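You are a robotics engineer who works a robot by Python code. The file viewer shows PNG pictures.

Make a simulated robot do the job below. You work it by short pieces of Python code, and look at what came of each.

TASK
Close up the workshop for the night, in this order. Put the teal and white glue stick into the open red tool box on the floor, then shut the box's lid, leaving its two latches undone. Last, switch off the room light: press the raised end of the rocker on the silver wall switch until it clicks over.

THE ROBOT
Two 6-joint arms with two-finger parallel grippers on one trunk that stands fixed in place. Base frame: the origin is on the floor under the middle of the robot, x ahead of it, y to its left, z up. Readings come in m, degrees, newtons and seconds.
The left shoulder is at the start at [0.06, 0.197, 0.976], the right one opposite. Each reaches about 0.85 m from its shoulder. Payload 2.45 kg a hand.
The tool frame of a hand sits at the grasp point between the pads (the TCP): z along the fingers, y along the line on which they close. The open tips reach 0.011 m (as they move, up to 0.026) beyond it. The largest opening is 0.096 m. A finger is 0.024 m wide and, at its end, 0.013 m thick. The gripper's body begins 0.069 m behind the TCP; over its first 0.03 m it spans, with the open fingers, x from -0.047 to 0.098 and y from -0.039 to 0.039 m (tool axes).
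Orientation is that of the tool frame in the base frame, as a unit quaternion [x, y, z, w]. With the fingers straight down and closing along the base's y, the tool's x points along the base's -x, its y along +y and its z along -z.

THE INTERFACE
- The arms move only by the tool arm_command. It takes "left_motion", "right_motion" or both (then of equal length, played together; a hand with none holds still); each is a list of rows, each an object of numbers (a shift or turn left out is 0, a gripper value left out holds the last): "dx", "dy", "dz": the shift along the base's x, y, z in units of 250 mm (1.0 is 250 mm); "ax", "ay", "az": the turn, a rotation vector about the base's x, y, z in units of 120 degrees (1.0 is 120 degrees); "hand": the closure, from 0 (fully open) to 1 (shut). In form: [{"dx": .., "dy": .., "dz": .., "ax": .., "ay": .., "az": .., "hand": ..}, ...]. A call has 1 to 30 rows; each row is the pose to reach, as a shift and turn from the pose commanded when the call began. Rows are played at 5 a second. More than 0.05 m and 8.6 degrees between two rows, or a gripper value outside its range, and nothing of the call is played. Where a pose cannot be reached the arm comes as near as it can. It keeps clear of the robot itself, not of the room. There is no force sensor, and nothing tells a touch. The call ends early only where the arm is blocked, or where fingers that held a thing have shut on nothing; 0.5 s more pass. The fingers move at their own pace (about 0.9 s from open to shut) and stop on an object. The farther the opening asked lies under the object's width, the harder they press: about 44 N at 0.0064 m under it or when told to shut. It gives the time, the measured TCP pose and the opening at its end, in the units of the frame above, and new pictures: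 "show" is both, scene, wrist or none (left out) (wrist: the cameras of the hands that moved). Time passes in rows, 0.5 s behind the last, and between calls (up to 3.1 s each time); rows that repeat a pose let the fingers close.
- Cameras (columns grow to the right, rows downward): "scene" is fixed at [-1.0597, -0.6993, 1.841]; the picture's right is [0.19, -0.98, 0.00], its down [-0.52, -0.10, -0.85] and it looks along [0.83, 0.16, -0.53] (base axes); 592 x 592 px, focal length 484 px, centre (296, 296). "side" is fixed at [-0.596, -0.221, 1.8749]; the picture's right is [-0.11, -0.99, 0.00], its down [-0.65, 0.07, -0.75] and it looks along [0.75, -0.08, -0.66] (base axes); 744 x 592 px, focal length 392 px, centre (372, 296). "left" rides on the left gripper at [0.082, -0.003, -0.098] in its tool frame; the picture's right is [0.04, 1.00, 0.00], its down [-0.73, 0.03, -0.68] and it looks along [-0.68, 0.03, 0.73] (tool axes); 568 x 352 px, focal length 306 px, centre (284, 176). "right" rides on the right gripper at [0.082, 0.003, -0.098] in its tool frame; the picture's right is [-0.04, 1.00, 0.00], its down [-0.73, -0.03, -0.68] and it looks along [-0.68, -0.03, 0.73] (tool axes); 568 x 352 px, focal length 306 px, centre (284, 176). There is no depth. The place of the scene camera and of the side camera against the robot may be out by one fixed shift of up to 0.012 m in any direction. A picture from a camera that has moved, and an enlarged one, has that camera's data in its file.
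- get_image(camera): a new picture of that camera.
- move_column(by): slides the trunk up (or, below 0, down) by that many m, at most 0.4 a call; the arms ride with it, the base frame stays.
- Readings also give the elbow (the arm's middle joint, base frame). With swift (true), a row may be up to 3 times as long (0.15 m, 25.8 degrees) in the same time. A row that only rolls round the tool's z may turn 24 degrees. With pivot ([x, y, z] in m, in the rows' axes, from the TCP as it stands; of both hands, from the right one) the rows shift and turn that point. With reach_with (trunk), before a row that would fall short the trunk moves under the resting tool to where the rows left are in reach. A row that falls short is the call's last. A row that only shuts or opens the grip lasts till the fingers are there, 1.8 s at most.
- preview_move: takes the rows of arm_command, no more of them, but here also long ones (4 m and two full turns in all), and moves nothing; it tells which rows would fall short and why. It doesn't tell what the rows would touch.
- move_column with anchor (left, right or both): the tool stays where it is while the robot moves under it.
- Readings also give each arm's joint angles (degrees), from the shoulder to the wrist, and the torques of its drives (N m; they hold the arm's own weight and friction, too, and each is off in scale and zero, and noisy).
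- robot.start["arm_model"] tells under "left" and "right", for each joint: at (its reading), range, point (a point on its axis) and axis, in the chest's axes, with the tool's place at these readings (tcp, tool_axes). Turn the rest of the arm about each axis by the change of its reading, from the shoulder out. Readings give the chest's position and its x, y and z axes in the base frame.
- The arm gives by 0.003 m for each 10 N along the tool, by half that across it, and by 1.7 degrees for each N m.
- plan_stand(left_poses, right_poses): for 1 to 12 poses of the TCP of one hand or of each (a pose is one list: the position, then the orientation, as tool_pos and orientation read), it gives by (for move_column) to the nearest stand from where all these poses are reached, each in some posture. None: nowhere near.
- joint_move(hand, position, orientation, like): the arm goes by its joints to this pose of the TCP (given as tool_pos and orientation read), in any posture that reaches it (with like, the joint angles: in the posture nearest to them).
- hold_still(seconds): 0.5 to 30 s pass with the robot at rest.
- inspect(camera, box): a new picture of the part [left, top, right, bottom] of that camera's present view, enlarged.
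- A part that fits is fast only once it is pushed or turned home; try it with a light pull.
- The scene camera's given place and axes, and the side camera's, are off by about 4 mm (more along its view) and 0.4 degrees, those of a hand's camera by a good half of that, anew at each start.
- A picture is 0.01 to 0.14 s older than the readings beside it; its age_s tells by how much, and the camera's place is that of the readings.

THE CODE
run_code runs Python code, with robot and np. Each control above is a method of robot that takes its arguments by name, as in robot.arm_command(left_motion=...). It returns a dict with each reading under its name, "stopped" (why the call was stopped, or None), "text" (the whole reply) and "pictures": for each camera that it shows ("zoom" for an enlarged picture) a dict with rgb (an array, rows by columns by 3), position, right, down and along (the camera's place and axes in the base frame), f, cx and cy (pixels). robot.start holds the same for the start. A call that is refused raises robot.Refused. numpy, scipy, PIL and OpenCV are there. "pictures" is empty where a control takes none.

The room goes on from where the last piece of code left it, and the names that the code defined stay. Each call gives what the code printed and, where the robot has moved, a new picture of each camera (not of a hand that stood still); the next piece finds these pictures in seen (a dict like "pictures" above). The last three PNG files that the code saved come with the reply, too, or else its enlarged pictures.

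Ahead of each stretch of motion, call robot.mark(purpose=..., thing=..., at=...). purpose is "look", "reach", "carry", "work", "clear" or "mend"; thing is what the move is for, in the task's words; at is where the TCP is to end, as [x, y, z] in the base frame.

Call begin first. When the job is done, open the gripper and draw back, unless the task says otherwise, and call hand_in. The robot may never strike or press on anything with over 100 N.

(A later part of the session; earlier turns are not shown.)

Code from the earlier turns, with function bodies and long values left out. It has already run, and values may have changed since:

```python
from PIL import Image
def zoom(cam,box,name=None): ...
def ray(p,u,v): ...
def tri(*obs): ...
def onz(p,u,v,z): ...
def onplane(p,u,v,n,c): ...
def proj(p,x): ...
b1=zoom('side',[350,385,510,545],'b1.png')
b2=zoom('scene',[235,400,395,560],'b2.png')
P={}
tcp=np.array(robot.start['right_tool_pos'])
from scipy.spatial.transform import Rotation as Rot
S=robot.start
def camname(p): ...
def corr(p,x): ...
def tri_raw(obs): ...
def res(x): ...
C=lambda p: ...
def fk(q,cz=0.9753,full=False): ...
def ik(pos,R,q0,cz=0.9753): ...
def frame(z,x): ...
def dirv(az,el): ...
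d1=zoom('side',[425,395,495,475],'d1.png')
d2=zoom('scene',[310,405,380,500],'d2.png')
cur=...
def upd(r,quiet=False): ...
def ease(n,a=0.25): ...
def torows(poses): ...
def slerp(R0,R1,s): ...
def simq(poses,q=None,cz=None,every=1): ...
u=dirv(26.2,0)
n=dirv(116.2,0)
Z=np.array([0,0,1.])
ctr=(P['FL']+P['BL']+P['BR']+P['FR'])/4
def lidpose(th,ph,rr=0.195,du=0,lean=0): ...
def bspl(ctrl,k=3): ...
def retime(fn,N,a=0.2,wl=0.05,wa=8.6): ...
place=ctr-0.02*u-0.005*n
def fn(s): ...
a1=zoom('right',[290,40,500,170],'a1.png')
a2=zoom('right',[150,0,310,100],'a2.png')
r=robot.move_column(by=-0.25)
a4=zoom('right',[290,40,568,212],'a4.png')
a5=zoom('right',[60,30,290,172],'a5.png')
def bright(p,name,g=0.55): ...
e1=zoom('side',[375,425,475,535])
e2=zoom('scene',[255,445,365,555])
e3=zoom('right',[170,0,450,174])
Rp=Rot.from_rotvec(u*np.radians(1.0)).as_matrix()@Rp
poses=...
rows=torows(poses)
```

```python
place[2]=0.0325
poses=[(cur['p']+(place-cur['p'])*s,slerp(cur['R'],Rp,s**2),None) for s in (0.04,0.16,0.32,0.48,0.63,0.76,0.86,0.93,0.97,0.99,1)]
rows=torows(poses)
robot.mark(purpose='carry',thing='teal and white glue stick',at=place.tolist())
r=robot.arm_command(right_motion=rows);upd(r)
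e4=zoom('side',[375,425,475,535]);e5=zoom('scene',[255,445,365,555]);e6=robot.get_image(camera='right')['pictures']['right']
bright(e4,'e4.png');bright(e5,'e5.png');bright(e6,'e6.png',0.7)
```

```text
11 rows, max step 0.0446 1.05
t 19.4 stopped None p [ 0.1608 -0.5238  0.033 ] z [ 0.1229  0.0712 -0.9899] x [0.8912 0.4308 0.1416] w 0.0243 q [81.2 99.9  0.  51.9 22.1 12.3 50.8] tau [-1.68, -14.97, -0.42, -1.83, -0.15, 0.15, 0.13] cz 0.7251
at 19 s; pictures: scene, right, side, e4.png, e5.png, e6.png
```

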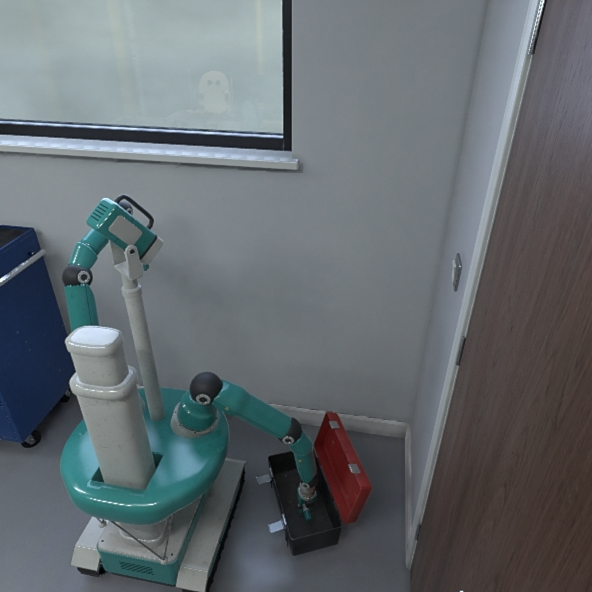

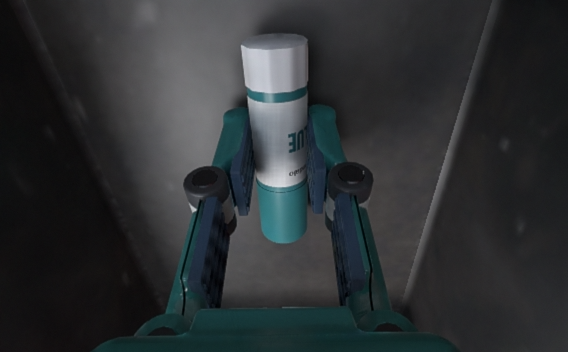

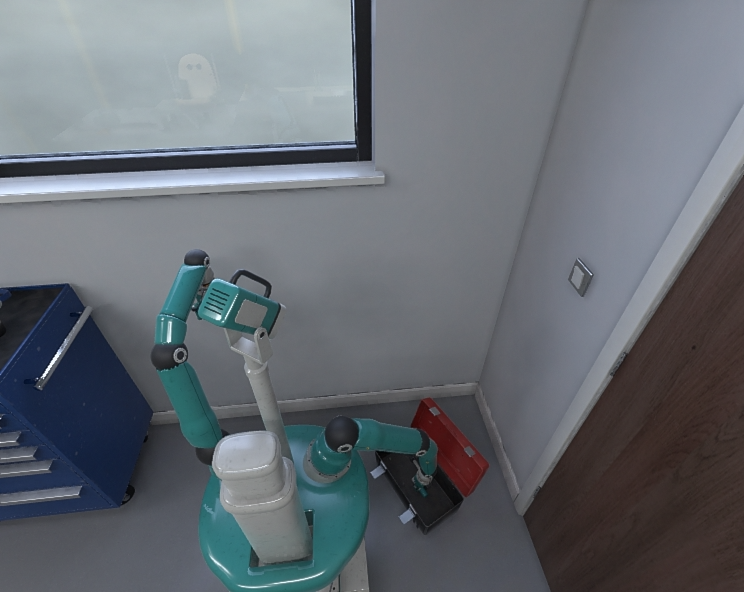

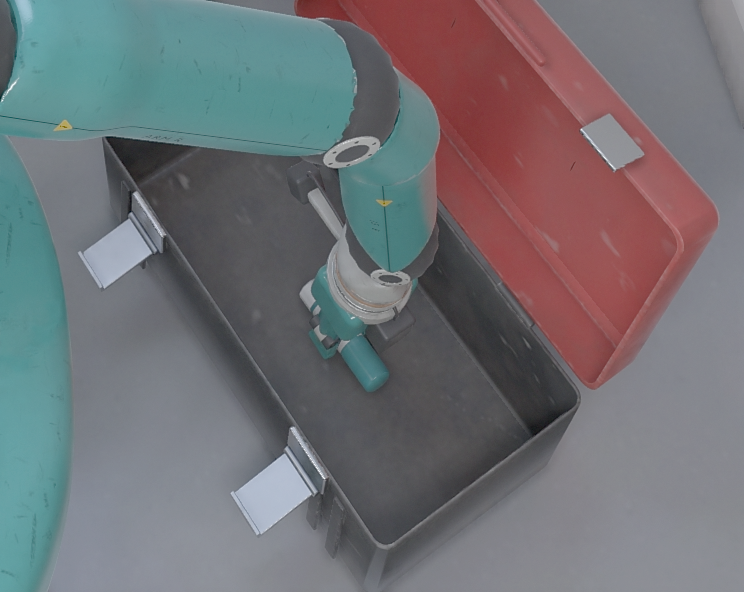

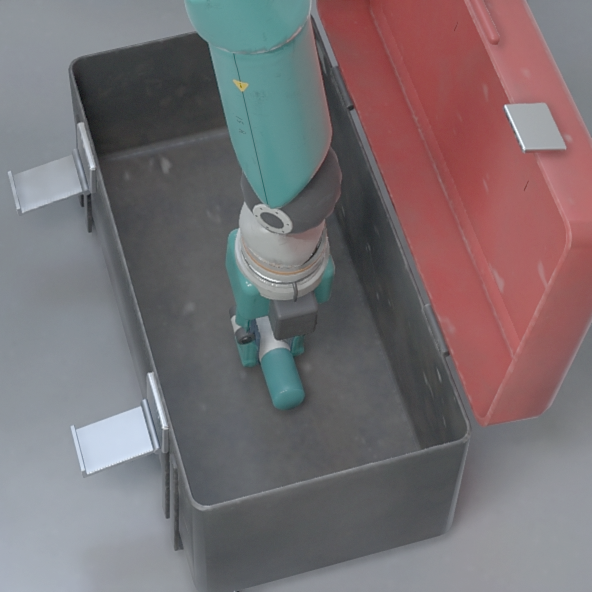

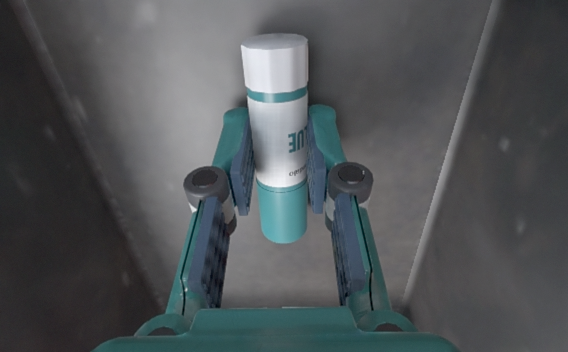

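```python
def B(du,dn,z):
    p=ctr+u*du+n*dn;p[2]=z;return p
ev=lambda a:n*np.cos(np.radians(a))+Z*np.sin(np.radians(a))
def Rl(ph,lean=3): return frame(-ev(ph)+u*np.tan(np.radians(lean)),u)
p0=cur['p'].copy();R0=cur['R'].copy()
top=B(0,-0.192,0.385)
sp=bspl([p0,B(-0.02,-0.005,0.15),B(-0.02,-0.01,0.33),B(-0.01,-0.06,0.41),B(0,-0.14,0.41),top])
def fn(s):
    p=sp(s);return p,slerp(R0,Rl(100),min(1,s*1.6)),float(np.interp(s,[0,0.15,0.7],[0.5,0.5,0.17]))
poses=retime(fn,14,0.25)
simq(poses);rows=torows(poses);print(robot.preview_move(right_motion=rows)['text'])
print([(round((p-ctr)@n,3),round(p[2],3)) for p,R,h in poses])
```

```text
length in rows 10.2
0 [ 0.161 -0.524  0.043] [81. 98.  0. 56. 24. 11. 48.] 0.0
1 [ 0.161 -0.524  0.07 ] [81. 91.  0. 65. 31.  8. 42.] 0.0
2 [ 0.162 -0.524  0.11 ] [80. 84.  0. 76. 40.  5. 33.] 0.0
3 [ 0.163 -0.525  0.154] [80. 76.  0. 86. 44.  4. 30.] 0.0
4 [ 0.164 -0.527  0.199] [79. 68.  0. 94. 30.  3. 45.] 0.0
5 [ 0.165 -0.529  0.243] [ 78.  61.   0. 101.   9.   5.  67.] 0.0
6 [ 0.168 -0.533  0.287] [ 77.  54.   0. 105.  -2.   8.  79.] 0.0
7 [ 0.173 -0.54   0.331] [ 75.  47.   0. 107.  -7.  14.  85.] 0.0
8 [ 0.184 -0.554  0.371] [ 73.  42.   0. 105.  -9.  23.  89.] 0.0
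9 [ 0.204 -0.582  0.398] [71. 41.  0. 98. -9. 33. 90.] 0.0
10 [ 0.227 -0.619  0.405] [70. 44.  0. 86. -8. 42. 90.] 0.0
11 [ 0.247 -0.652  0.399] [69. 50.  0. 73. -7. 49. 89.] 0.0
12 [ 0.259 -0.675  0.389] [69. 55.  0. 62. -6. 55. 89.] 0.0
13 [ 0.263 -0.683  0.385] [69. 57.  0. 57. -6. 57. 89.] 0.0
14 rows, max step 0.0444 2.11
every row is in reach
[(np.float64(-0.004), np.float64(0.043)), (np.float64(-0.004), np.float64(0.07)), (np.float64(-0.005), np.float64(0.11)), (np.float64(-0.006), np.float64(0.154)), (np.float64(-0.008), np.float64(0.199)), (np.float64(-0.011), np.float64(0.243)), (np.float64(-0.015), np.float64(0.287)), (np.float64(-0.024), np.float64(0.331)), (np.float64(-0.042), np.float64(0.371)), (np.float64(-0.076), np.float64(0.398)), (np.float64(-0.119), np.float64(0.405)), (np.float64(-0.157), np.float64(0.399)), (np.float64(-0.183), np.float64(0.389)), (np.float64(-0.192), np.float64(0.385))]
at 19 s; pictures: scene, side
```

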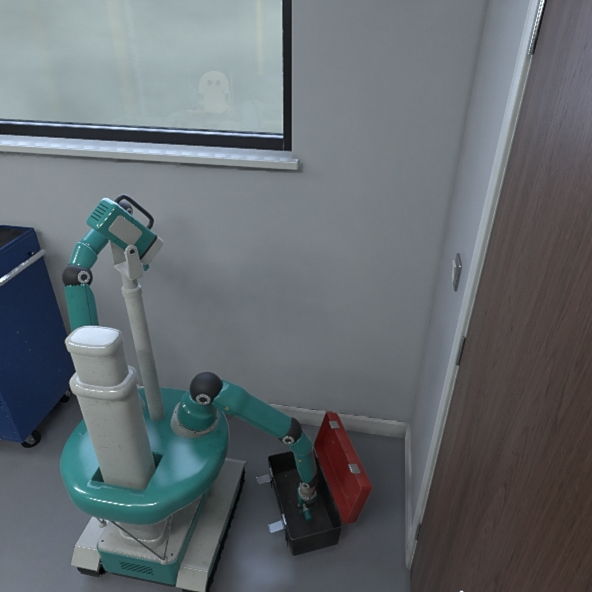

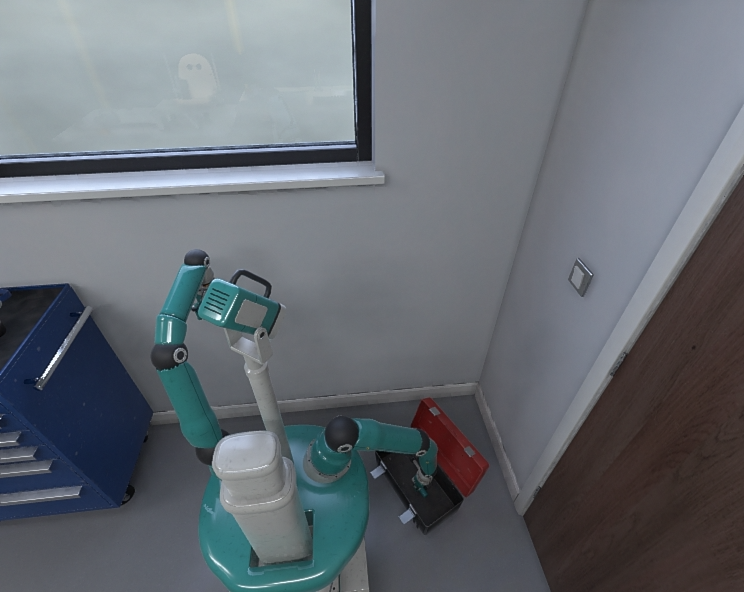

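```python
def fn(s):
    p=sp(s);return p,slerp(R0,Rl(100),np.sin(min(1,s*2.6)*np.pi/2)),float(np.interp(s,[0,0.15,0.7],[0.55,0.5,0.17]))
poses=retime(fn,14,0.25)
simq(poses,every=2);rows=torows(poses)
robot.mark(purpose='clear',thing='teal and white glue stick',at=cur['p'].tolist())
r=robot.arm_command(right_motion=[{'hand':0.55}],show='wrist');print(r['stopped'],r['right_gripper_width']);bright(r['pictures']['right'],'rel.png',0.7)
robot.mark(purpose='reach',thing="the tool box's lid",at=B(0,-0.178,0.315).tolist())
r=robot.arm_command(right_motion=rows);upd(r)
e7=zoom('right',[130,0,440,192]);bright(e7,'e7.png',0.7)
e8=zoom('scene',[245,380,405,560]);bright(e8,'e8.png',0.7)
```

```text
length in rows 10.2
0 [ 0.161 -0.524  0.043] [81. 98.  0. 56. 23. 11. 50.] 0.0
2 [ 0.162 -0.524  0.11 ] [80. 84.  0. 75. 15.  7. 59.] 0.0
4 [ 0.164 -0.527  0.199] [ 77.  69.   0.  91. -10.   8.  86.] 0.0
6 [ 0.168 -0.533  0.287] [ 75.  54.   0. 102. -15.  15.  93.] 0.0
8 [ 0.184 -0.554  0.371] [ 73.  42.   0. 104. -11.  25.  91.] 0.0
10 [ 0.227 -0.619  0.405] [70. 44.  0. 86. -8. 42. 90.] 0.0
12 [ 0.259 -0.675  0.389] [69. 55.  0. 62. -6. 55. 89.] 0.0
13 [ 0.263 -0.683  0.385] [69. 57.  0. 57. -6. 57. 89.] 0.0
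14 rows, max step 0.0444 1.97
None 0.0431
t 23.6 stopped None p [ 0.2646 -0.6829  0.3844] z [-0.0311  0.1789 -0.9834] x [0.8995 0.4339 0.0505] w 0.0793 q [68.5 57.6  0.  56.7 -6.1 57.5 88.7] tau [-2.46, -19.86, -0.36, -5.78, -0.05, 0.37, -0.05] cz 0.725
at 24 s; pictures: scene, right, side, rel.png, e7.png, e8.png
```

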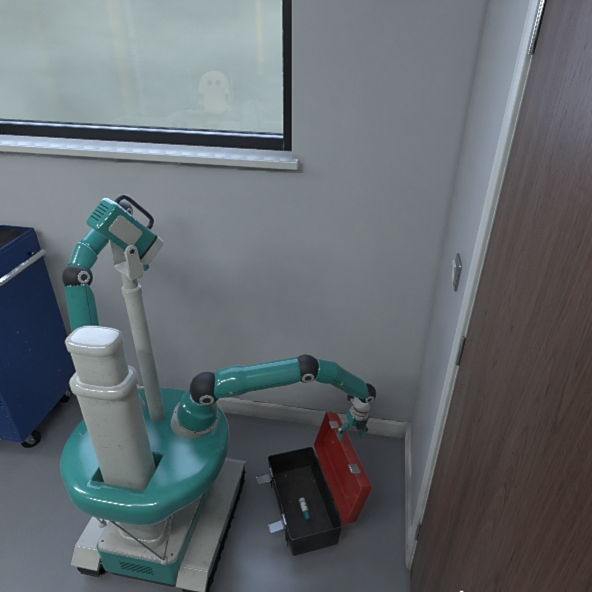

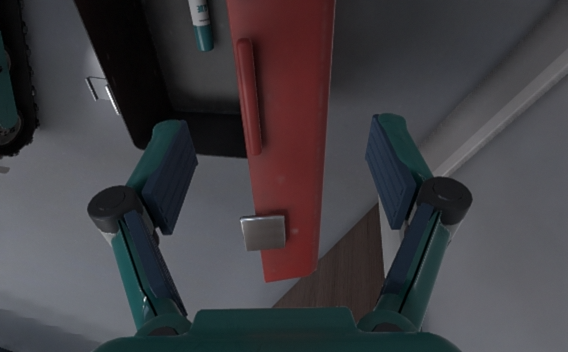

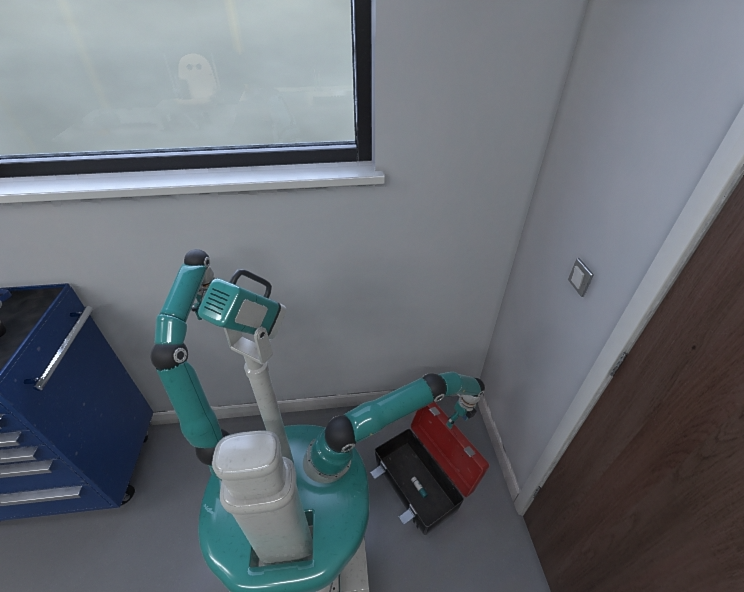

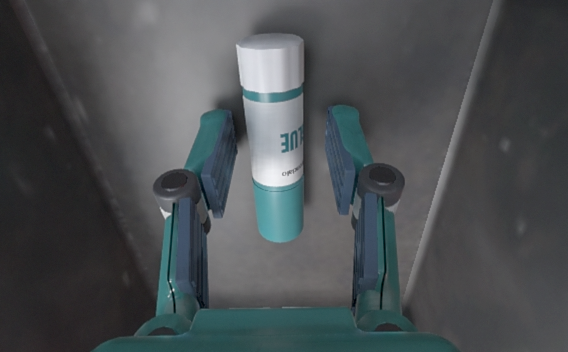

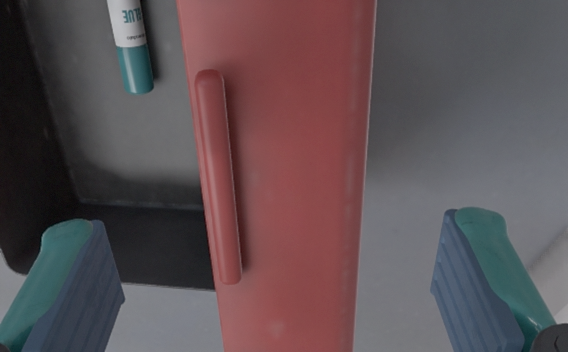

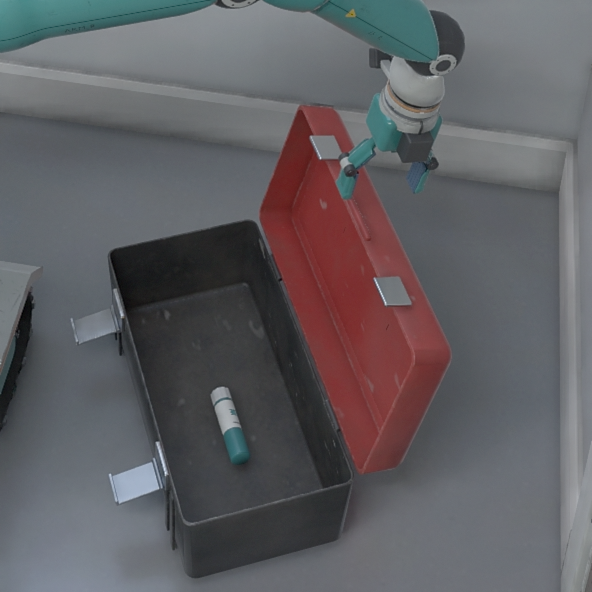

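```python
hB=seen['right']
def totool(x): return cur['R'].T@(x-cur['p'])
w=0.0793
for a,b in (((102,222),(446,210)),((125,298),(431,291))):
    o,da=ray(e7,*a);o,db=ray(e7,*b);o=totool(o);da=cur['R'].T@da;db=cur['R'].T@db
    da/=da[2];db/=db[2];t=w/(db[1]-da[1]);print(o+da*t,o+db*t)
def loc(x): d=np.array(x)-ctr;return np.array([d@u,d@n,x[2]]).round(4)
e9=zoom('right',[200,190,360,290]);bright(e9,'e9.png',0.7)
t1,e=tri((e7,208,76),(C(d1),273,216),(C(d2),274,214));print('tab far',loc(t1),e)
t2,e=tri((e7,231,280),(C(d1),349,305),(C(d2),309,294));print('tab near',loc(t2),e)
for uv in ((178,10),(196,150),(222,340)): print('rim',loc(onz(e7,*uv,0.323)))
for uv in ((375,10),(366,150),(354,340)): print('top',loc(onz(e7,*uv,0.309)))
e10=zoom('scene',[315,495,375,555]);bright(e10,'e10.png',0.6)
e11=zoom('side',[425,475,485,535]);bright(e11,'e11.png',0.6)
```

```text
[ 0.0135 -0.0422  0.0145] [0.0137 0.0371 0.0145]
[-0.0098 -0.0422  0.0147] [-0.0103  0.0371  0.0147]
tab far [ 0.0328 -0.165   0.3298] [0.0029, 0.0009, 0.0022]
tab near [-0.0343 -0.1642  0.3304] [0.002, 0.0009, 0.0013]
rim [ 0.049  -0.1542  0.323 ]
rim [ 0.0103 -0.1536  0.323 ]
rim [-0.0687 -0.1533  0.323 ]
top [ 0.0461 -0.2057  0.309 ]
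top [ 0.0064 -0.2054  0.309 ]
top [-0.0747 -0.2051  0.309 ]
at 24 s; pictures: e9.png, e10.png, e11.png
```

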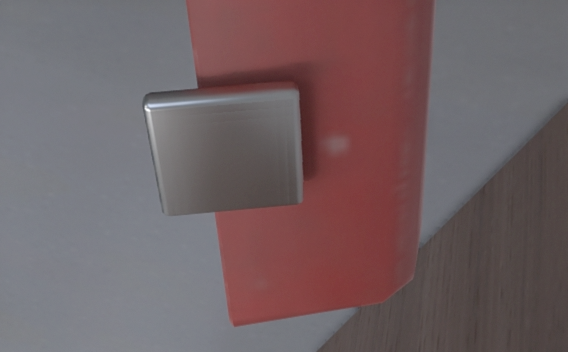

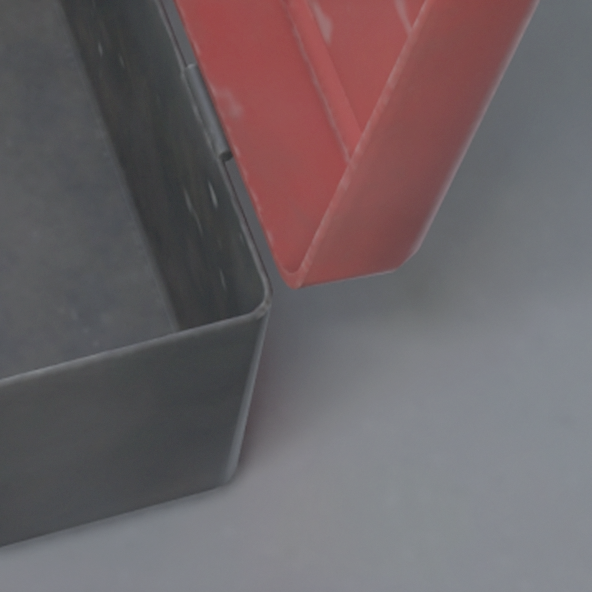

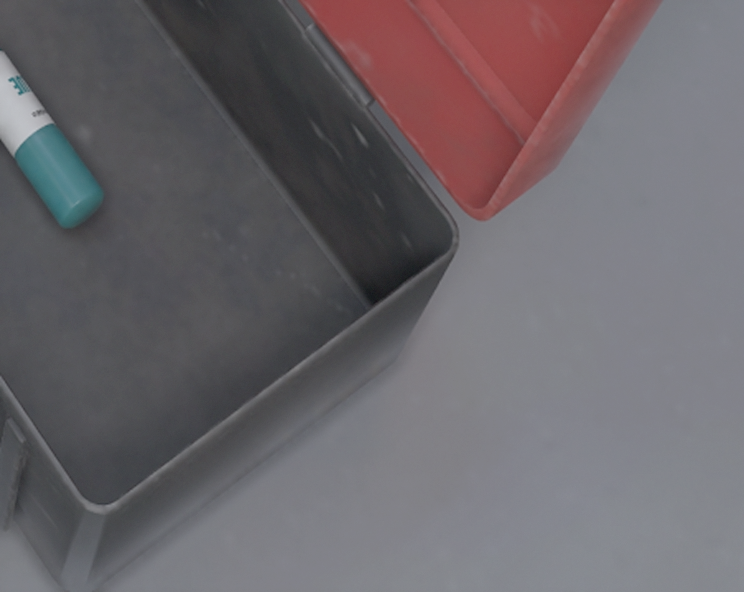

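```python
for a,b in (((190,68),(310,28)),((226,157),(368,103)),((265,312),(455,248)),((295,287),(481,219))):
    t,e=tri((C(e10),*a),(C(e11),*b));print(loc(t),e)
# outer rim edges from the side / scene cameras at rim height
for z in (0.118,0.122,0.126):
    print(z,'front',loc(onz(C(e1),225,322,z)),loc(onz(C(e2),127,280,z)),loc(onz(a5,290,70,z)),'back',loc(onz(C(e11),420,176,z)),loc(onz(C(e10),250,228,z)),loc(onz(a4,219,60,z)),'end',loc(onz(C(e11),280,385,z)),loc(onz(C(e10),130,350,z)))
```

```text
[-0.0938 -0.1023  0.1245] [0.0001, 0.0001]
[-0.1314 -0.1043  0.1188] [0.0001, 0.0001]
[-0.1978 -0.0957  0.1188] [0.0007, 0.0007]
[-0.1977 -0.1079  0.1306] [0.0, 0.0]
0.118 front [0.0054 0.1041 0.118 ] [-0.0093  0.1049  0.118 ] [-0.0532  0.1114  0.118 ] back [-0.1672 -0.103   0.118 ] [-0.1622 -0.1032  0.118 ] [-0.0631 -0.0995  0.118 ] end [-0.1994  0.0047  0.118 ] [-0.1978 -0.0414  0.118 ]
0.122 front [0.004  0.1052 0.122 ] [-0.012   0.1054  0.122 ] [-0.0521  0.1094  0.122 ] back [-0.168  -0.1013  0.122 ] [-0.1647 -0.1021  0.122 ] [-0.0619 -0.0985  0.122 ] end [-0.2002  0.006   0.122 ] [-0.2001 -0.0404  0.122 ]
0.126 front [0.0027 0.1064 0.126 ] [-0.0148  0.1061  0.126 ] [-0.0509  0.1075  0.126 ] back [-0.169  -0.0997  0.126 ] [-0.1671 -0.101   0.126 ] [-0.0605 -0.0976  0.126 ] end [-0.2011  0.0075  0.126 ] [-0.2025 -0.0395  0.126 ]
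at 24 s; pictures: none, as the robot has not moved
```

```python
hs=S['pictures']['right'];Rs=Rot.from_quat(S['right_orientation']).as_matrix()
for a,b in (((161,130),(397,124)),((177,172),(387,166))):
    o,da=ray(hs,*a);o,db=ray(hs,*b);o=Rs.T@(o-tcp);da=Rs.T@da;db=Rs.T@db;da/=da[2];db/=db[2];t=0.0962/(db[1]-da[1]);print(o+da*t,o+db*t)
H=B(0,-0.1045,0.122);L=0.209;T=0.054
ztip=lambda w:0.026-(0.0608-np.sqrt(0.0608**2-max(0,w/2-0.008)**2))
def cage(th,lean,d=None):
    k=(104.3-th)/(104.3-5);de=-2+37*k**1.6;ph=th+de
    if d is None: d=np.interp(th,[5,30,60],[0.012,0.02,0.022])
    dr=np.radians(abs(de));w=min(0.096,T/np.cos(dr)+d*np.tan(dr)+np.interp(th,[5,40,80],[0.02,0.012,0.009]))
    gap=np.interp(th,[50,90],[0,0.005])
    A=H+L*ev(th);p=A+ev(ph)*(ztip(w)-d)+ev(ph+90)*(w/2-gap)
    return p,Rl(ph,lean*np.interp(th,[10,65],[0,1])),1-w/0.096
for lean in (4.5,5,5.5,6):
    q=cur['q'];out=[]
    for th in np.arange(104,60,-4.):
        p,R,h=cage(th,lean);q=q.copy();q[4]=0;q[6]=80;q,e=ik(p,R,q,cur['cz']);out.append((int(q[4]),round(float(q[5]),1)))
    print(lean,out)
```

```text
[ 0.0123 -0.0474  0.0081] [0.0113 0.0488 0.0081]
[-0.0108 -0.0473  0.008 ] [-0.0111  0.0489  0.008 ]
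4.5 [(-4, 57.1), (-4, 45.2), (-4, 35.2), (-4, 26.1), (-5, 17.6), (-5, 9.5), (-2, 1.6), (-7, -6.1), (-7, -13.8), (-7, -21.3), (-7, -28.7)]
5 [(-3, 57.2), (-3, 45.3), (-3, 35.3), (-3, 26.2), (-3, 17.7), (-1, 9.6), (16, 1.8), (-13, -6.1), (-9, -13.7), (-9, -21.2), (-9, -28.6)]
5.5 [(-3, 57.3), (-3, 45.4), (-2, 35.4), (-2, 26.3), (-1, 17.8), (1, 9.8), (30, 2.2), (-19, -6.1), (-12, -13.6), (-11, -21.1), (-10, -28.4)]
6 [(-2, 57.4), (-2, 45.5), (-1, 35.5), (-1, 26.4), (0, 18.0), (5, 10.0), (39, 2.7), (-25, -6.1), (-15, -13.5), (-13, -21.0), (-11, -28.3)]
at 24 s; pictures: none, as the robot has not moved
```

```python
p1,R1,h1_=cage(104.3,4.5)
ins=[(cur['p']+(p1-cur['p'])*s,slerp(cur['R'],R1,s),h) for s,h in ((0.1,0.17),(0.36,0.17),(0.65,0.22),(0.88,0.29),(1,h1_))]
first=[cage(th,4.5) for th in (102.5,99,94.5,89.5,84.5,79.5,74.5,69.5,64,58.5,53.5,50.5,49.5)]
second=[cage(th,4.5) for th in (47,42,36,30,24,18,13,9,6,5)]
simq(ins+first+second);print([round(h,2) for p,R,h in ins+first+second]);print([loc(p).tolist() for p,R,h in ins])
rows=torows(ins+first+second);print(robot.preview_move(right_motion=rows)['text'])
```

```text
0 [ 0.264 -0.682  0.378] [69. 59.  0. 56. -6. 57. 89.] 0.0
1 [ 0.262 -0.68   0.36 ] [69. 61.  0. 54. -6. 57. 88.] 0.0
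2 [ 0.261 -0.677  0.341] [70. 64.  0. 52. -5. 57. 87.] 0.0
3 [ 0.259 -0.675  0.326] [70. 67.  0. 49. -5. 58. 87.] 0.0
4 [ 0.259 -0.674  0.318] [70. 68.  0. 48. -4. 58. 87.] 0.0
5 [ 0.256 -0.669  0.32 ] [70. 65.  0. 55. -4. 52. 87.] 0.0
6 [ 0.25  -0.658  0.324] [70. 60.  0. 66. -5. 43. 87.] 0.0
7 [ 0.243 -0.643  0.328] [71. 55.  0. 78. -5. 32. 86.] 0.0
8 [ 0.235 -0.627  0.331] [71. 51.  0. 89. -5. 21. 86.] 0.0
9 [ 0.227 -0.611  0.331] [72. 49.  0. 97. -5. 10. 85.] 0.0
10 [ 0.22  -0.596  0.331] [ 73.  48.   0. 105.   2.   1.  78.] 0.0
11 [ 0.212 -0.58   0.328] [ 73.  47.   0. 111.  -7.  -9.  85.] 0.0
12 [ 0.205 -0.566  0.325] [ 74.  48.   0. 117.  -7. -18.  84.] 0.0
13 [ 0.197 -0.55   0.319] [ 75.  50.   0. 122.  -8. -29.  83.] 0.0
14 [ 0.19  -0.535  0.311] [ 76.  52.   0. 126.  -8. -39.  82.] 0.0
15 [ 0.183 -0.522  0.303] [ 77.  56.   0. 128.  -8. -48.  80.] 0.0
16 [ 0.18  -0.514  0.298] [ 78.  58.   0. 129.  -8. -53.  80.] 0.0
17 [ 0.179 -0.512  0.296] [ 78.  59.   0. 130.  -8. -55.  79.] 0.0
18 [ 0.176 -0.506  0.291] [ 79.  61.   0. 130.  -8. -59.  79.] 0.0
19 [ 0.17  -0.494  0.28 ] [ 80.  65.   0. 130.  -9. -66.  78.] 0.0
20 [ 0.164 -0.482  0.265] [ 81.  71.   0. 129. -10. -74.  76.] 0.0
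21 [ 0.159 -0.472  0.249] [ 83.  77.   0. 127. -12. -81.  75.] 0.0
22 [ 0.154 -0.462  0.233] [ 84.  82.   0. 124. -13. -86.  74.] 0.0
23 [ 0.151 -0.455  0.216] [ 85.  88.   0. 120. -14. -90.  73.] 0.0
24 [ 0.148 -0.45   0.201] [ 86.  92.   0. 116. -15. -92.  72.] 0.0
25 [ 0.147 -0.447  0.189] [ 87.  95.   0. 113. -16. -93.  72.] 0.0
26 [ 0.146 -0.446  0.179] [ 87.  97.   0. 110. -17. -94.  72.] 0.0
27 [ 0.146 -0.445  0.176] [ 87.  98.   0. 109. -17. -94.  72.] 0.0
[0.17, 0.17, 0.22, 0.29, np.float64(0.34), np.float64(0.34), np.float64(0.34), np.float64(0.34), np.float64(0.34), np.float64(0.34), np.float64(0.33), np.float64(0.32), np.float64(0.31), np.float64(0.3), np.float64(0.29), np.float64(0.27), np.float64(0.26), np.float64(0.26), np.float64(0.25), np.float64(0.23), np.float64(0.2), np.float64(0.17), np.float64(0.13), np.float64(0.1), np.float64(0.07), np.float64(0.04), np.float64(0.02), np.float64(0.02)]
[[0.0014, -0.1916, 0.3778], [0.001, -0.1889, 0.3605], [0.0006, -0.1858, 0.3412], [0.0002, -0.1835, 0.3259], [-0.0, -0.1822, 0.3179]]
28 rows, max step 0.0199 4.15
every row is in reach
at 24 s; pictures: scene, side
```

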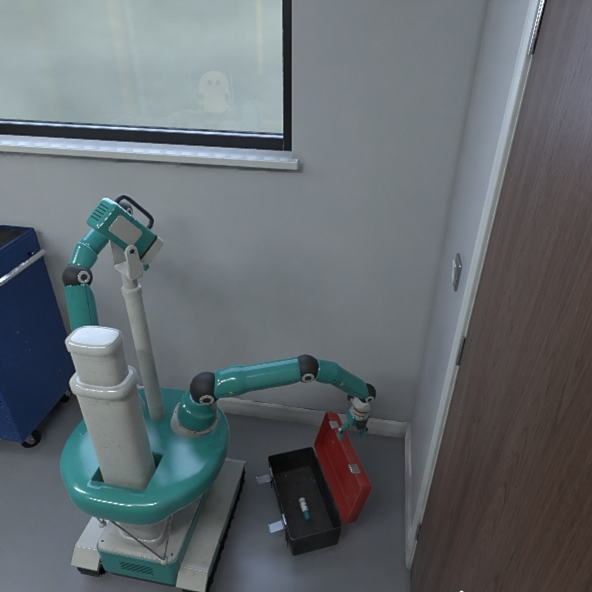

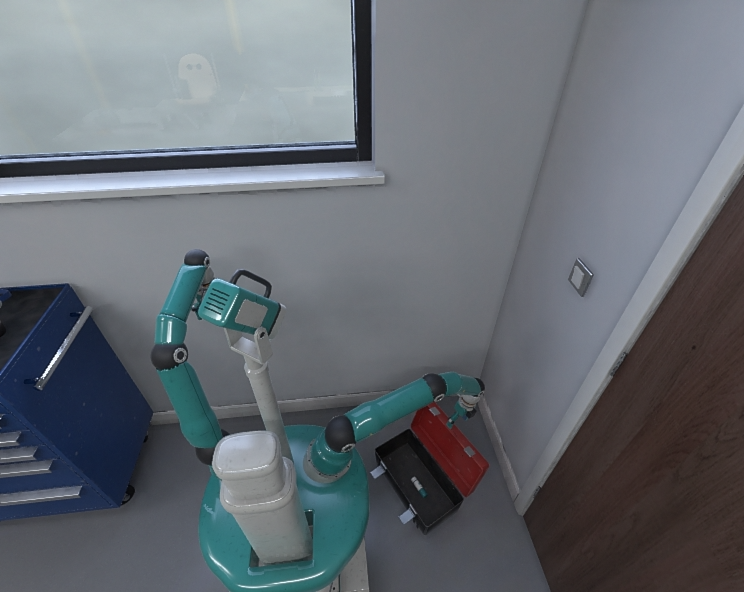

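```python
rows=torows(ins+first)
robot.mark(purpose='work',thing="the tool box's lid",at=second[-1][0].tolist())
r=robot.arm_command(right_motion=rows);upd(r);print('aim',first[-1][0])
m1=zoom('right',[130,0,440,250]);bright(m1,'m1.png',0.7)
m2=zoom('scene',[235,420,375,560]);bright(m2,'m2.png',0.7)
m3=zoom('side',[360,410,490,540]);bright(m3,'m3.png',0.7)
```

```text
18 rows, max step 0.0195 4.15
t 27.4 stopped None p [ 0.1783 -0.5119  0.2962] z [ 0.2615 -0.3979 -0.8794] x [0.8831 0.4664 0.0515] w 0.0715 q [ 78.2  58.4   0.  129.8  -8.3 -54.5  79.5] tau [-0.84, -15.27, -0.31, 1.01, -0.2, -1.03, -0.01] cz 0.725
aim [ 0.1786 -0.5117  0.2961]
at 27 s; pictures: scene, right, side, m1.png, m2.png, m3.png
```

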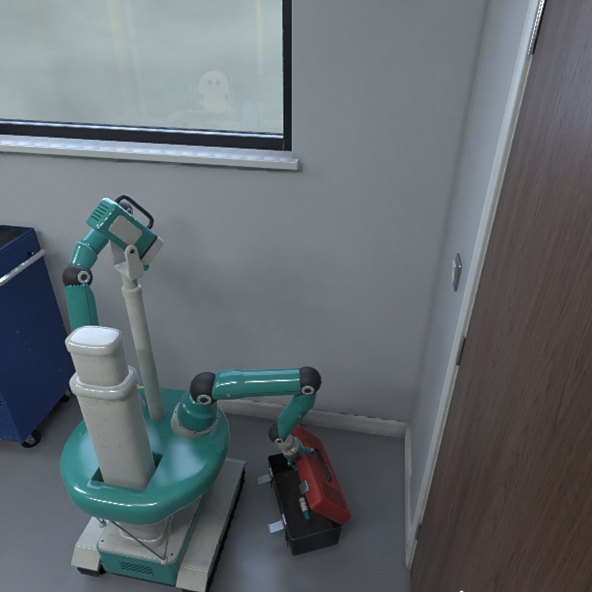

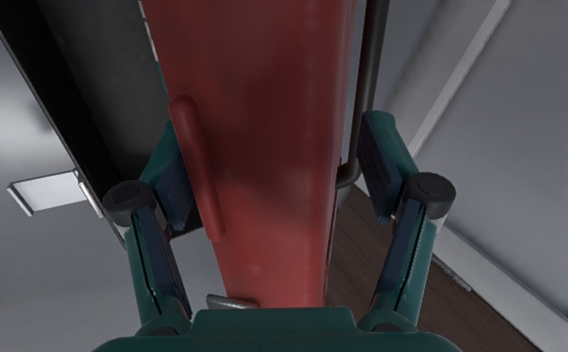

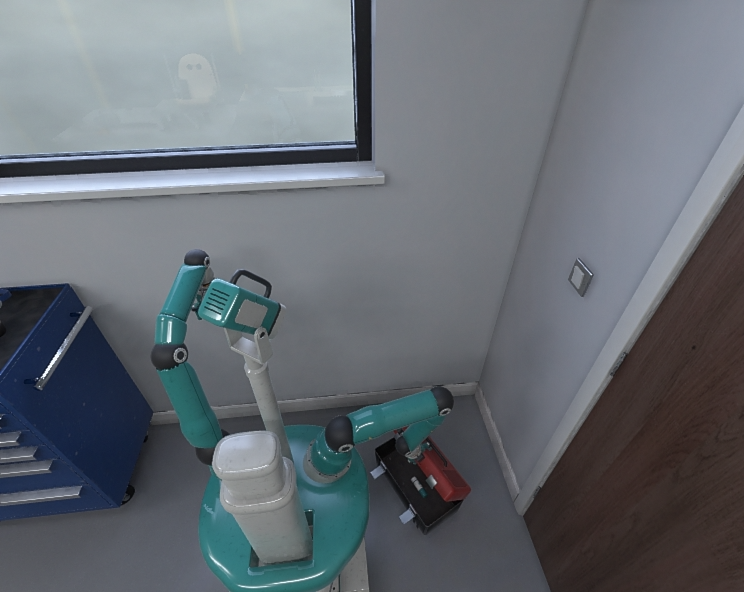

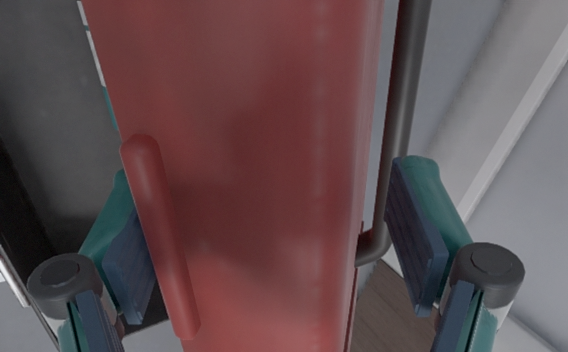

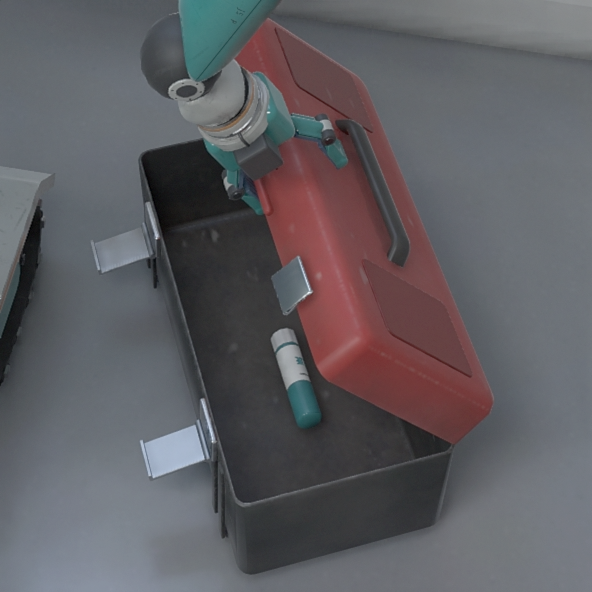

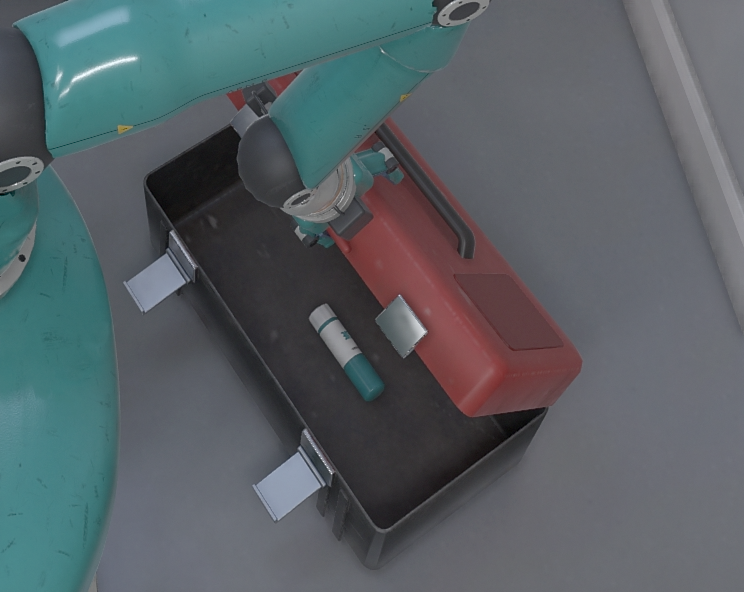

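```python
def lidc(x,th): d=x-H;return np.array([d@u,d@ev(th),d@ev(th+90)]).round(4)
print('latch now',loc(onz(C(m3),253,486,0.09)),loc(onz(C(m2),140,443,0.09)),'before',loc(onz(C(e1),231,494,0.09)),loc(onz(C(e2),72,428,0.09)))
print('far latch now',loc(onz(C(m3),123,283,0.09)),'before',loc(onz(C(e1),79,253,0.09)))
t,e=tri((C(m3),466,232),(C(m2),401,240),(m1,381,246));print('handle corner',lidc(t,49.5),e)
t,e=tri((C(m3),465,255),(C(m2),395,261));print('handle foot',lidc(t,49.5),e)
t,e=tri((m1,139,143),);
```

```text
latch now [-0.0956  0.1681  0.09  ] [-0.0973  0.1689  0.09  ] before [-0.0956  0.1685  0.09  ] [-0.0965  0.1676  0.09  ]
far latch now [0.1283 0.1687 0.09  ] before [0.1282 0.1675 0.09  ]
handle corner [-0.0691  0.1124  0.0696] [0.0029, 0.002, 0.0047]
handle foot [-0.0795  0.1071  0.0559] [0.0001, 0.0001]
at 27 s; pictures: none, as the robot has not moved
```

```python
t,e=tri((m1,187,334),(C(m3),347,250),(C(m2),267,210));print('tab near',lidc(t,49.5),e,'was',lidc(t2,104.3))
for uv in ((84,10),(115,120),(184,346)):
    x=onplane(m1,*uv,cur['R'][:,1],cur['R'][:,1]@cur['p']-0.0715/2);print('rim in tool',totool(x),lidc(x,49.5))
for k,(a,b) in {'c1':((375,319),(272,276)),'c2':((400,294),(299,257)),'c3':((428,332),(313,291)),'c4':((404,358),(284,316))}.items():
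    t,e=tri((C(m3),*a),(C(m2),*b));print(k,lidc(t,49.5),e)
for x in ([0.1593,-0.6838,0.3334],[0.173,-0.7131,0.3252]): print(lidc(np.array(x),104.3))
print('base cover corner',tri((C(b1),120,450),(C(b2),0,330))[0], 'latch base top',[loc(tri((C(m3),*a),(C(m2),*b))[0]) for a,b in (((305,431),(203,399)),((333,471),(215,441)))])
```

```text
tab near [-0.0331  0.2163  0.0054] [0.0024, 0.0016, 0.0009] was [-0.0343  0.2167  0.0064]
rim in tool [ 0.0637 -0.0358 -0.0086] [0.0628 0.2193 0.0021]
rim in tool [ 0.0429 -0.0357 -0.0107] [0.0419 0.2201 0.0023]
rim in tool [-0.0357 -0.0357 -0.0144] [-0.0368  0.2192  0.0022]
c1 [-0.0924  0.2153 -0.0107] [0.0001, 0.0001]
c2 [-0.093   0.2134  0.0205] [0.0006, 0.0006]
c3 [-0.1323  0.2161  0.0225] [0.0008, 0.0008]
c4 [-0.1324  0.2141 -0.0116] [0.0007, 0.0007]
[-0.0933  0.2153 -0.0111]
[-0.0939  0.2154  0.0222]
base cover corner [ 0.032  -0.2599  0.2354] latch base top [array([-0.092 ,  0.1079,  0.124 ]), array([-0.1329,  0.1069,  0.1213])]
at 27 s; pictures: none, as the robot has not moved
```

```python
def byF(ds,h,ph,w=0.096):
    F=H+n*(L+ds)+Z*h;return F+ev(ph)*ztip(w)+ev(ph+90)*w/2,Rl(ph,0),1-w/0.096
second=[cage(th,4.5) for th in (47.5,43,37,31,25,19,13.5,9,5.5)]
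out=[byF(-0.005,0.007,40),byF(0.0,0.005,40),byF(0.005,0.0055,40),byF(0.014,0.012,41),byF(0.027,0.035,44),byF(0.034,0.065,48),byF(0.036,0.08,50)]
simq(second+out);rows=torows(second+out);print(robot.preview_move(right_motion=rows)['text'])
```

```text
0 [ 0.176 -0.507  0.292] [ 79.  60.   0. 130.  -8. -58.  79.] 0.0
1 [ 0.171 -0.496  0.282] [ 80.  65.   0. 130.  -9. -65.  78.] 0.0
2 [ 0.165 -0.484  0.268] [ 81.  70.   0. 130. -10. -73.  76.] 0.0
3 [ 0.16  -0.473  0.252] [ 82.  76.   0. 128. -11. -80.  75.] 0.0
4 [ 0.155 -0.464  0.236] [ 84.  82.   0. 125. -13. -85.  74.] 0.0
5 [ 0.151 -0.456  0.219] [ 85.  87.   0. 121. -14. -89.  73.] 0.0
6 [ 0.148 -0.45   0.202] [ 86.  91.   0. 117. -15. -92.  73.] 0.0
7 [ 0.147 -0.447  0.189] [ 87.  95.   0. 113. -16. -93.  72.] 0.0
8 [ 0.146 -0.445  0.178] [ 87.  97.   0. 110. -17. -94.  72.] 0.0
9 [ 0.144 -0.442  0.173] [ 88.  99.   0. 109. -18. -94.  72.] 0.0
10 [ 0.142 -0.437  0.171] [ 88.  99.   0. 108. -18. -95.  72.] 0.0
11 [ 0.14  -0.433  0.171] [ 89. 100.   0. 109. -19. -95.  71.] 0.0
12 [ 0.136 -0.425  0.177] [ 90.  99.   0. 111. -19. -96.  70.] 0.0
13 [ 0.131 -0.416  0.199] [ 90.  96.   0. 118. -19. -97.  69.] 0.0
14 [ 0.129 -0.412  0.227] [ 89.  90.   0. 127. -16. -96.  69.] 0.0
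15 [ 0.129 -0.411  0.241] [ 88.  87.   0. 131. -15. -95.  69.] 0.0
16 rows, max step 0.0284 4.0
every row is in reach
at 27 s; pictures: scene, side
```

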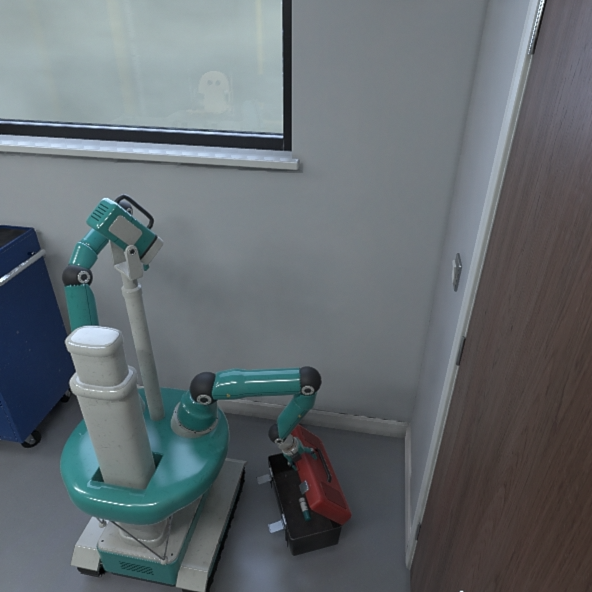

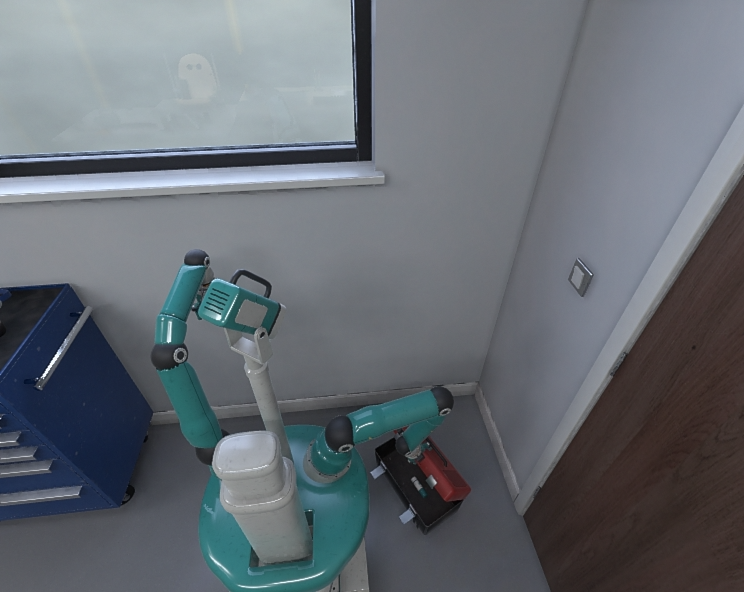

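```python
out=[byF(-0.005,0.007,40),byF(0.0,0.005,40),byF(0.006,0.0045,40),byF(0.014,0.007,41),byF(0.023,0.024,44),byF(0.026,0.04,47)]
rows=torows(second+out)
robot.mark(purpose='work',thing="the tool box's lid",at=out[-1][0].tolist())
r=robot.arm_command(right_motion=rows);upd(r);print('aim',out[-1][0])
m2=zoom('scene',[235,420,375,560]);bright(m2,'m2.png',0.7)
m3=zoom('side',[360,410,490,540]);bright(m3,'m3.png',0.7)
m4=zoom('scene',[262,495,345,560]);bright(m4,'m4.png',0.7)
```

```text
15 rows, max step 0.02 3.28
t 31.5 stopped None p [ 0.1324 -0.4191  0.2013] z [ 0.2964 -0.6117 -0.7334] x [ 0.8987  0.4386 -0.0026] w 0.0944 q [ 88.2  92.9   0.  120.7 -15.8 -93.7  70.1] tau [-0.3, -10.29, -0.59, 3.54, -0.43, -0.9, 0.08] cz 0.725
aim [ 0.1327 -0.4185  0.2028]
at 32 s; pictures: scene, right, side, m2.png, m3.png, m4.png
```

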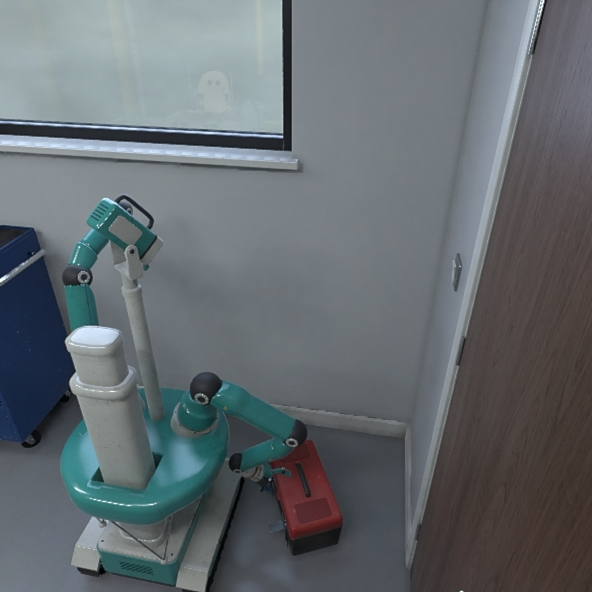

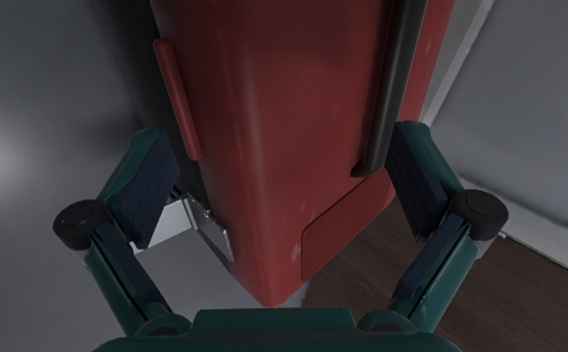

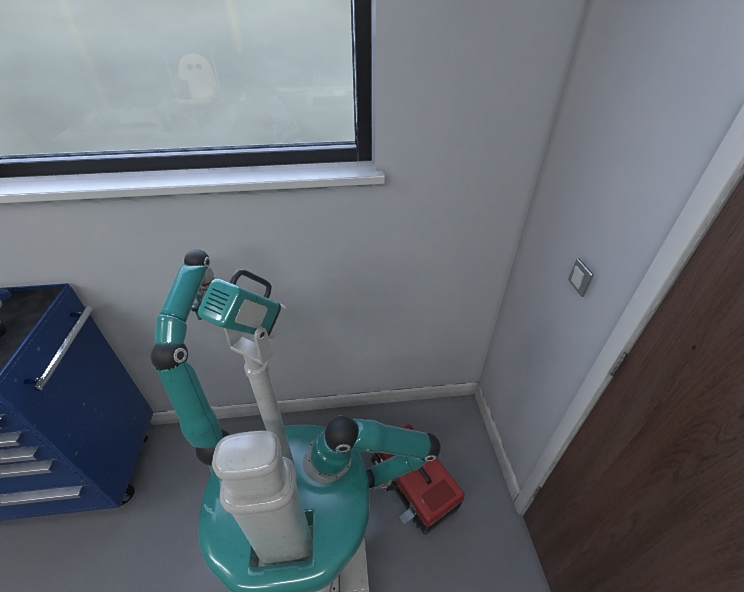

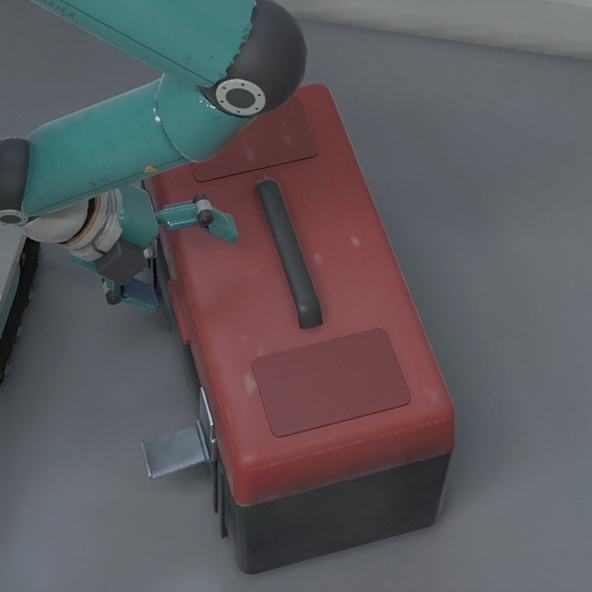

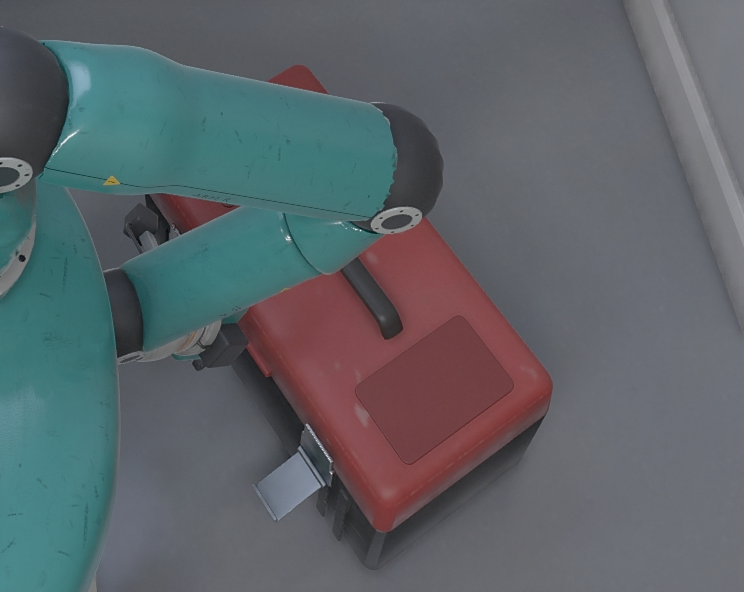

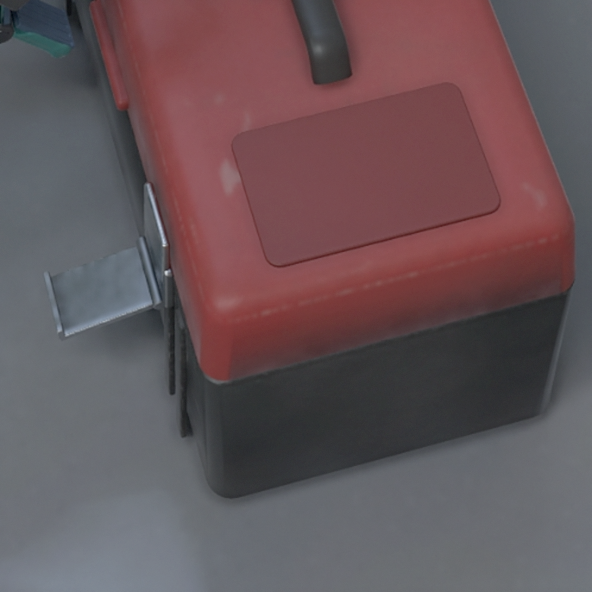

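```python
v1=zoom('right',[130,120,300,300]);bright(v1,'v1.png',0.55)
v2=zoom('scene',[268,508,318,558]);bright(v2,'v2.png',0.6)
v3=zoom('side',[395,490,445,535]);bright(v3,'v3.png',0.6)
for th in (0,1,2):
    x=H+u*(-0.0335)+ev(th)*0.2165+ev(th+90)*0.006
    y=H+u*(-0.0935)+ev(th)*0.2145+ev(th+90)*0.0218
    print(th,'tab',proj(v1,x),'catch top',proj(C(v2),y),proj(C(v3),y))
```

```text
0 tab [241.2753  69.2367] catch top [171.21    45.1683] [246.4463 174.4622]
1 tab [247.9102  74.4047] catch top [172.334   37.8671] [248.2273 168.9467]
2 tab [254.8702  79.5832] catch top [173.6551  30.5171] [250.1769 163.3089]
at 32 s; pictures: v1.png, v2.png, v3.png
```

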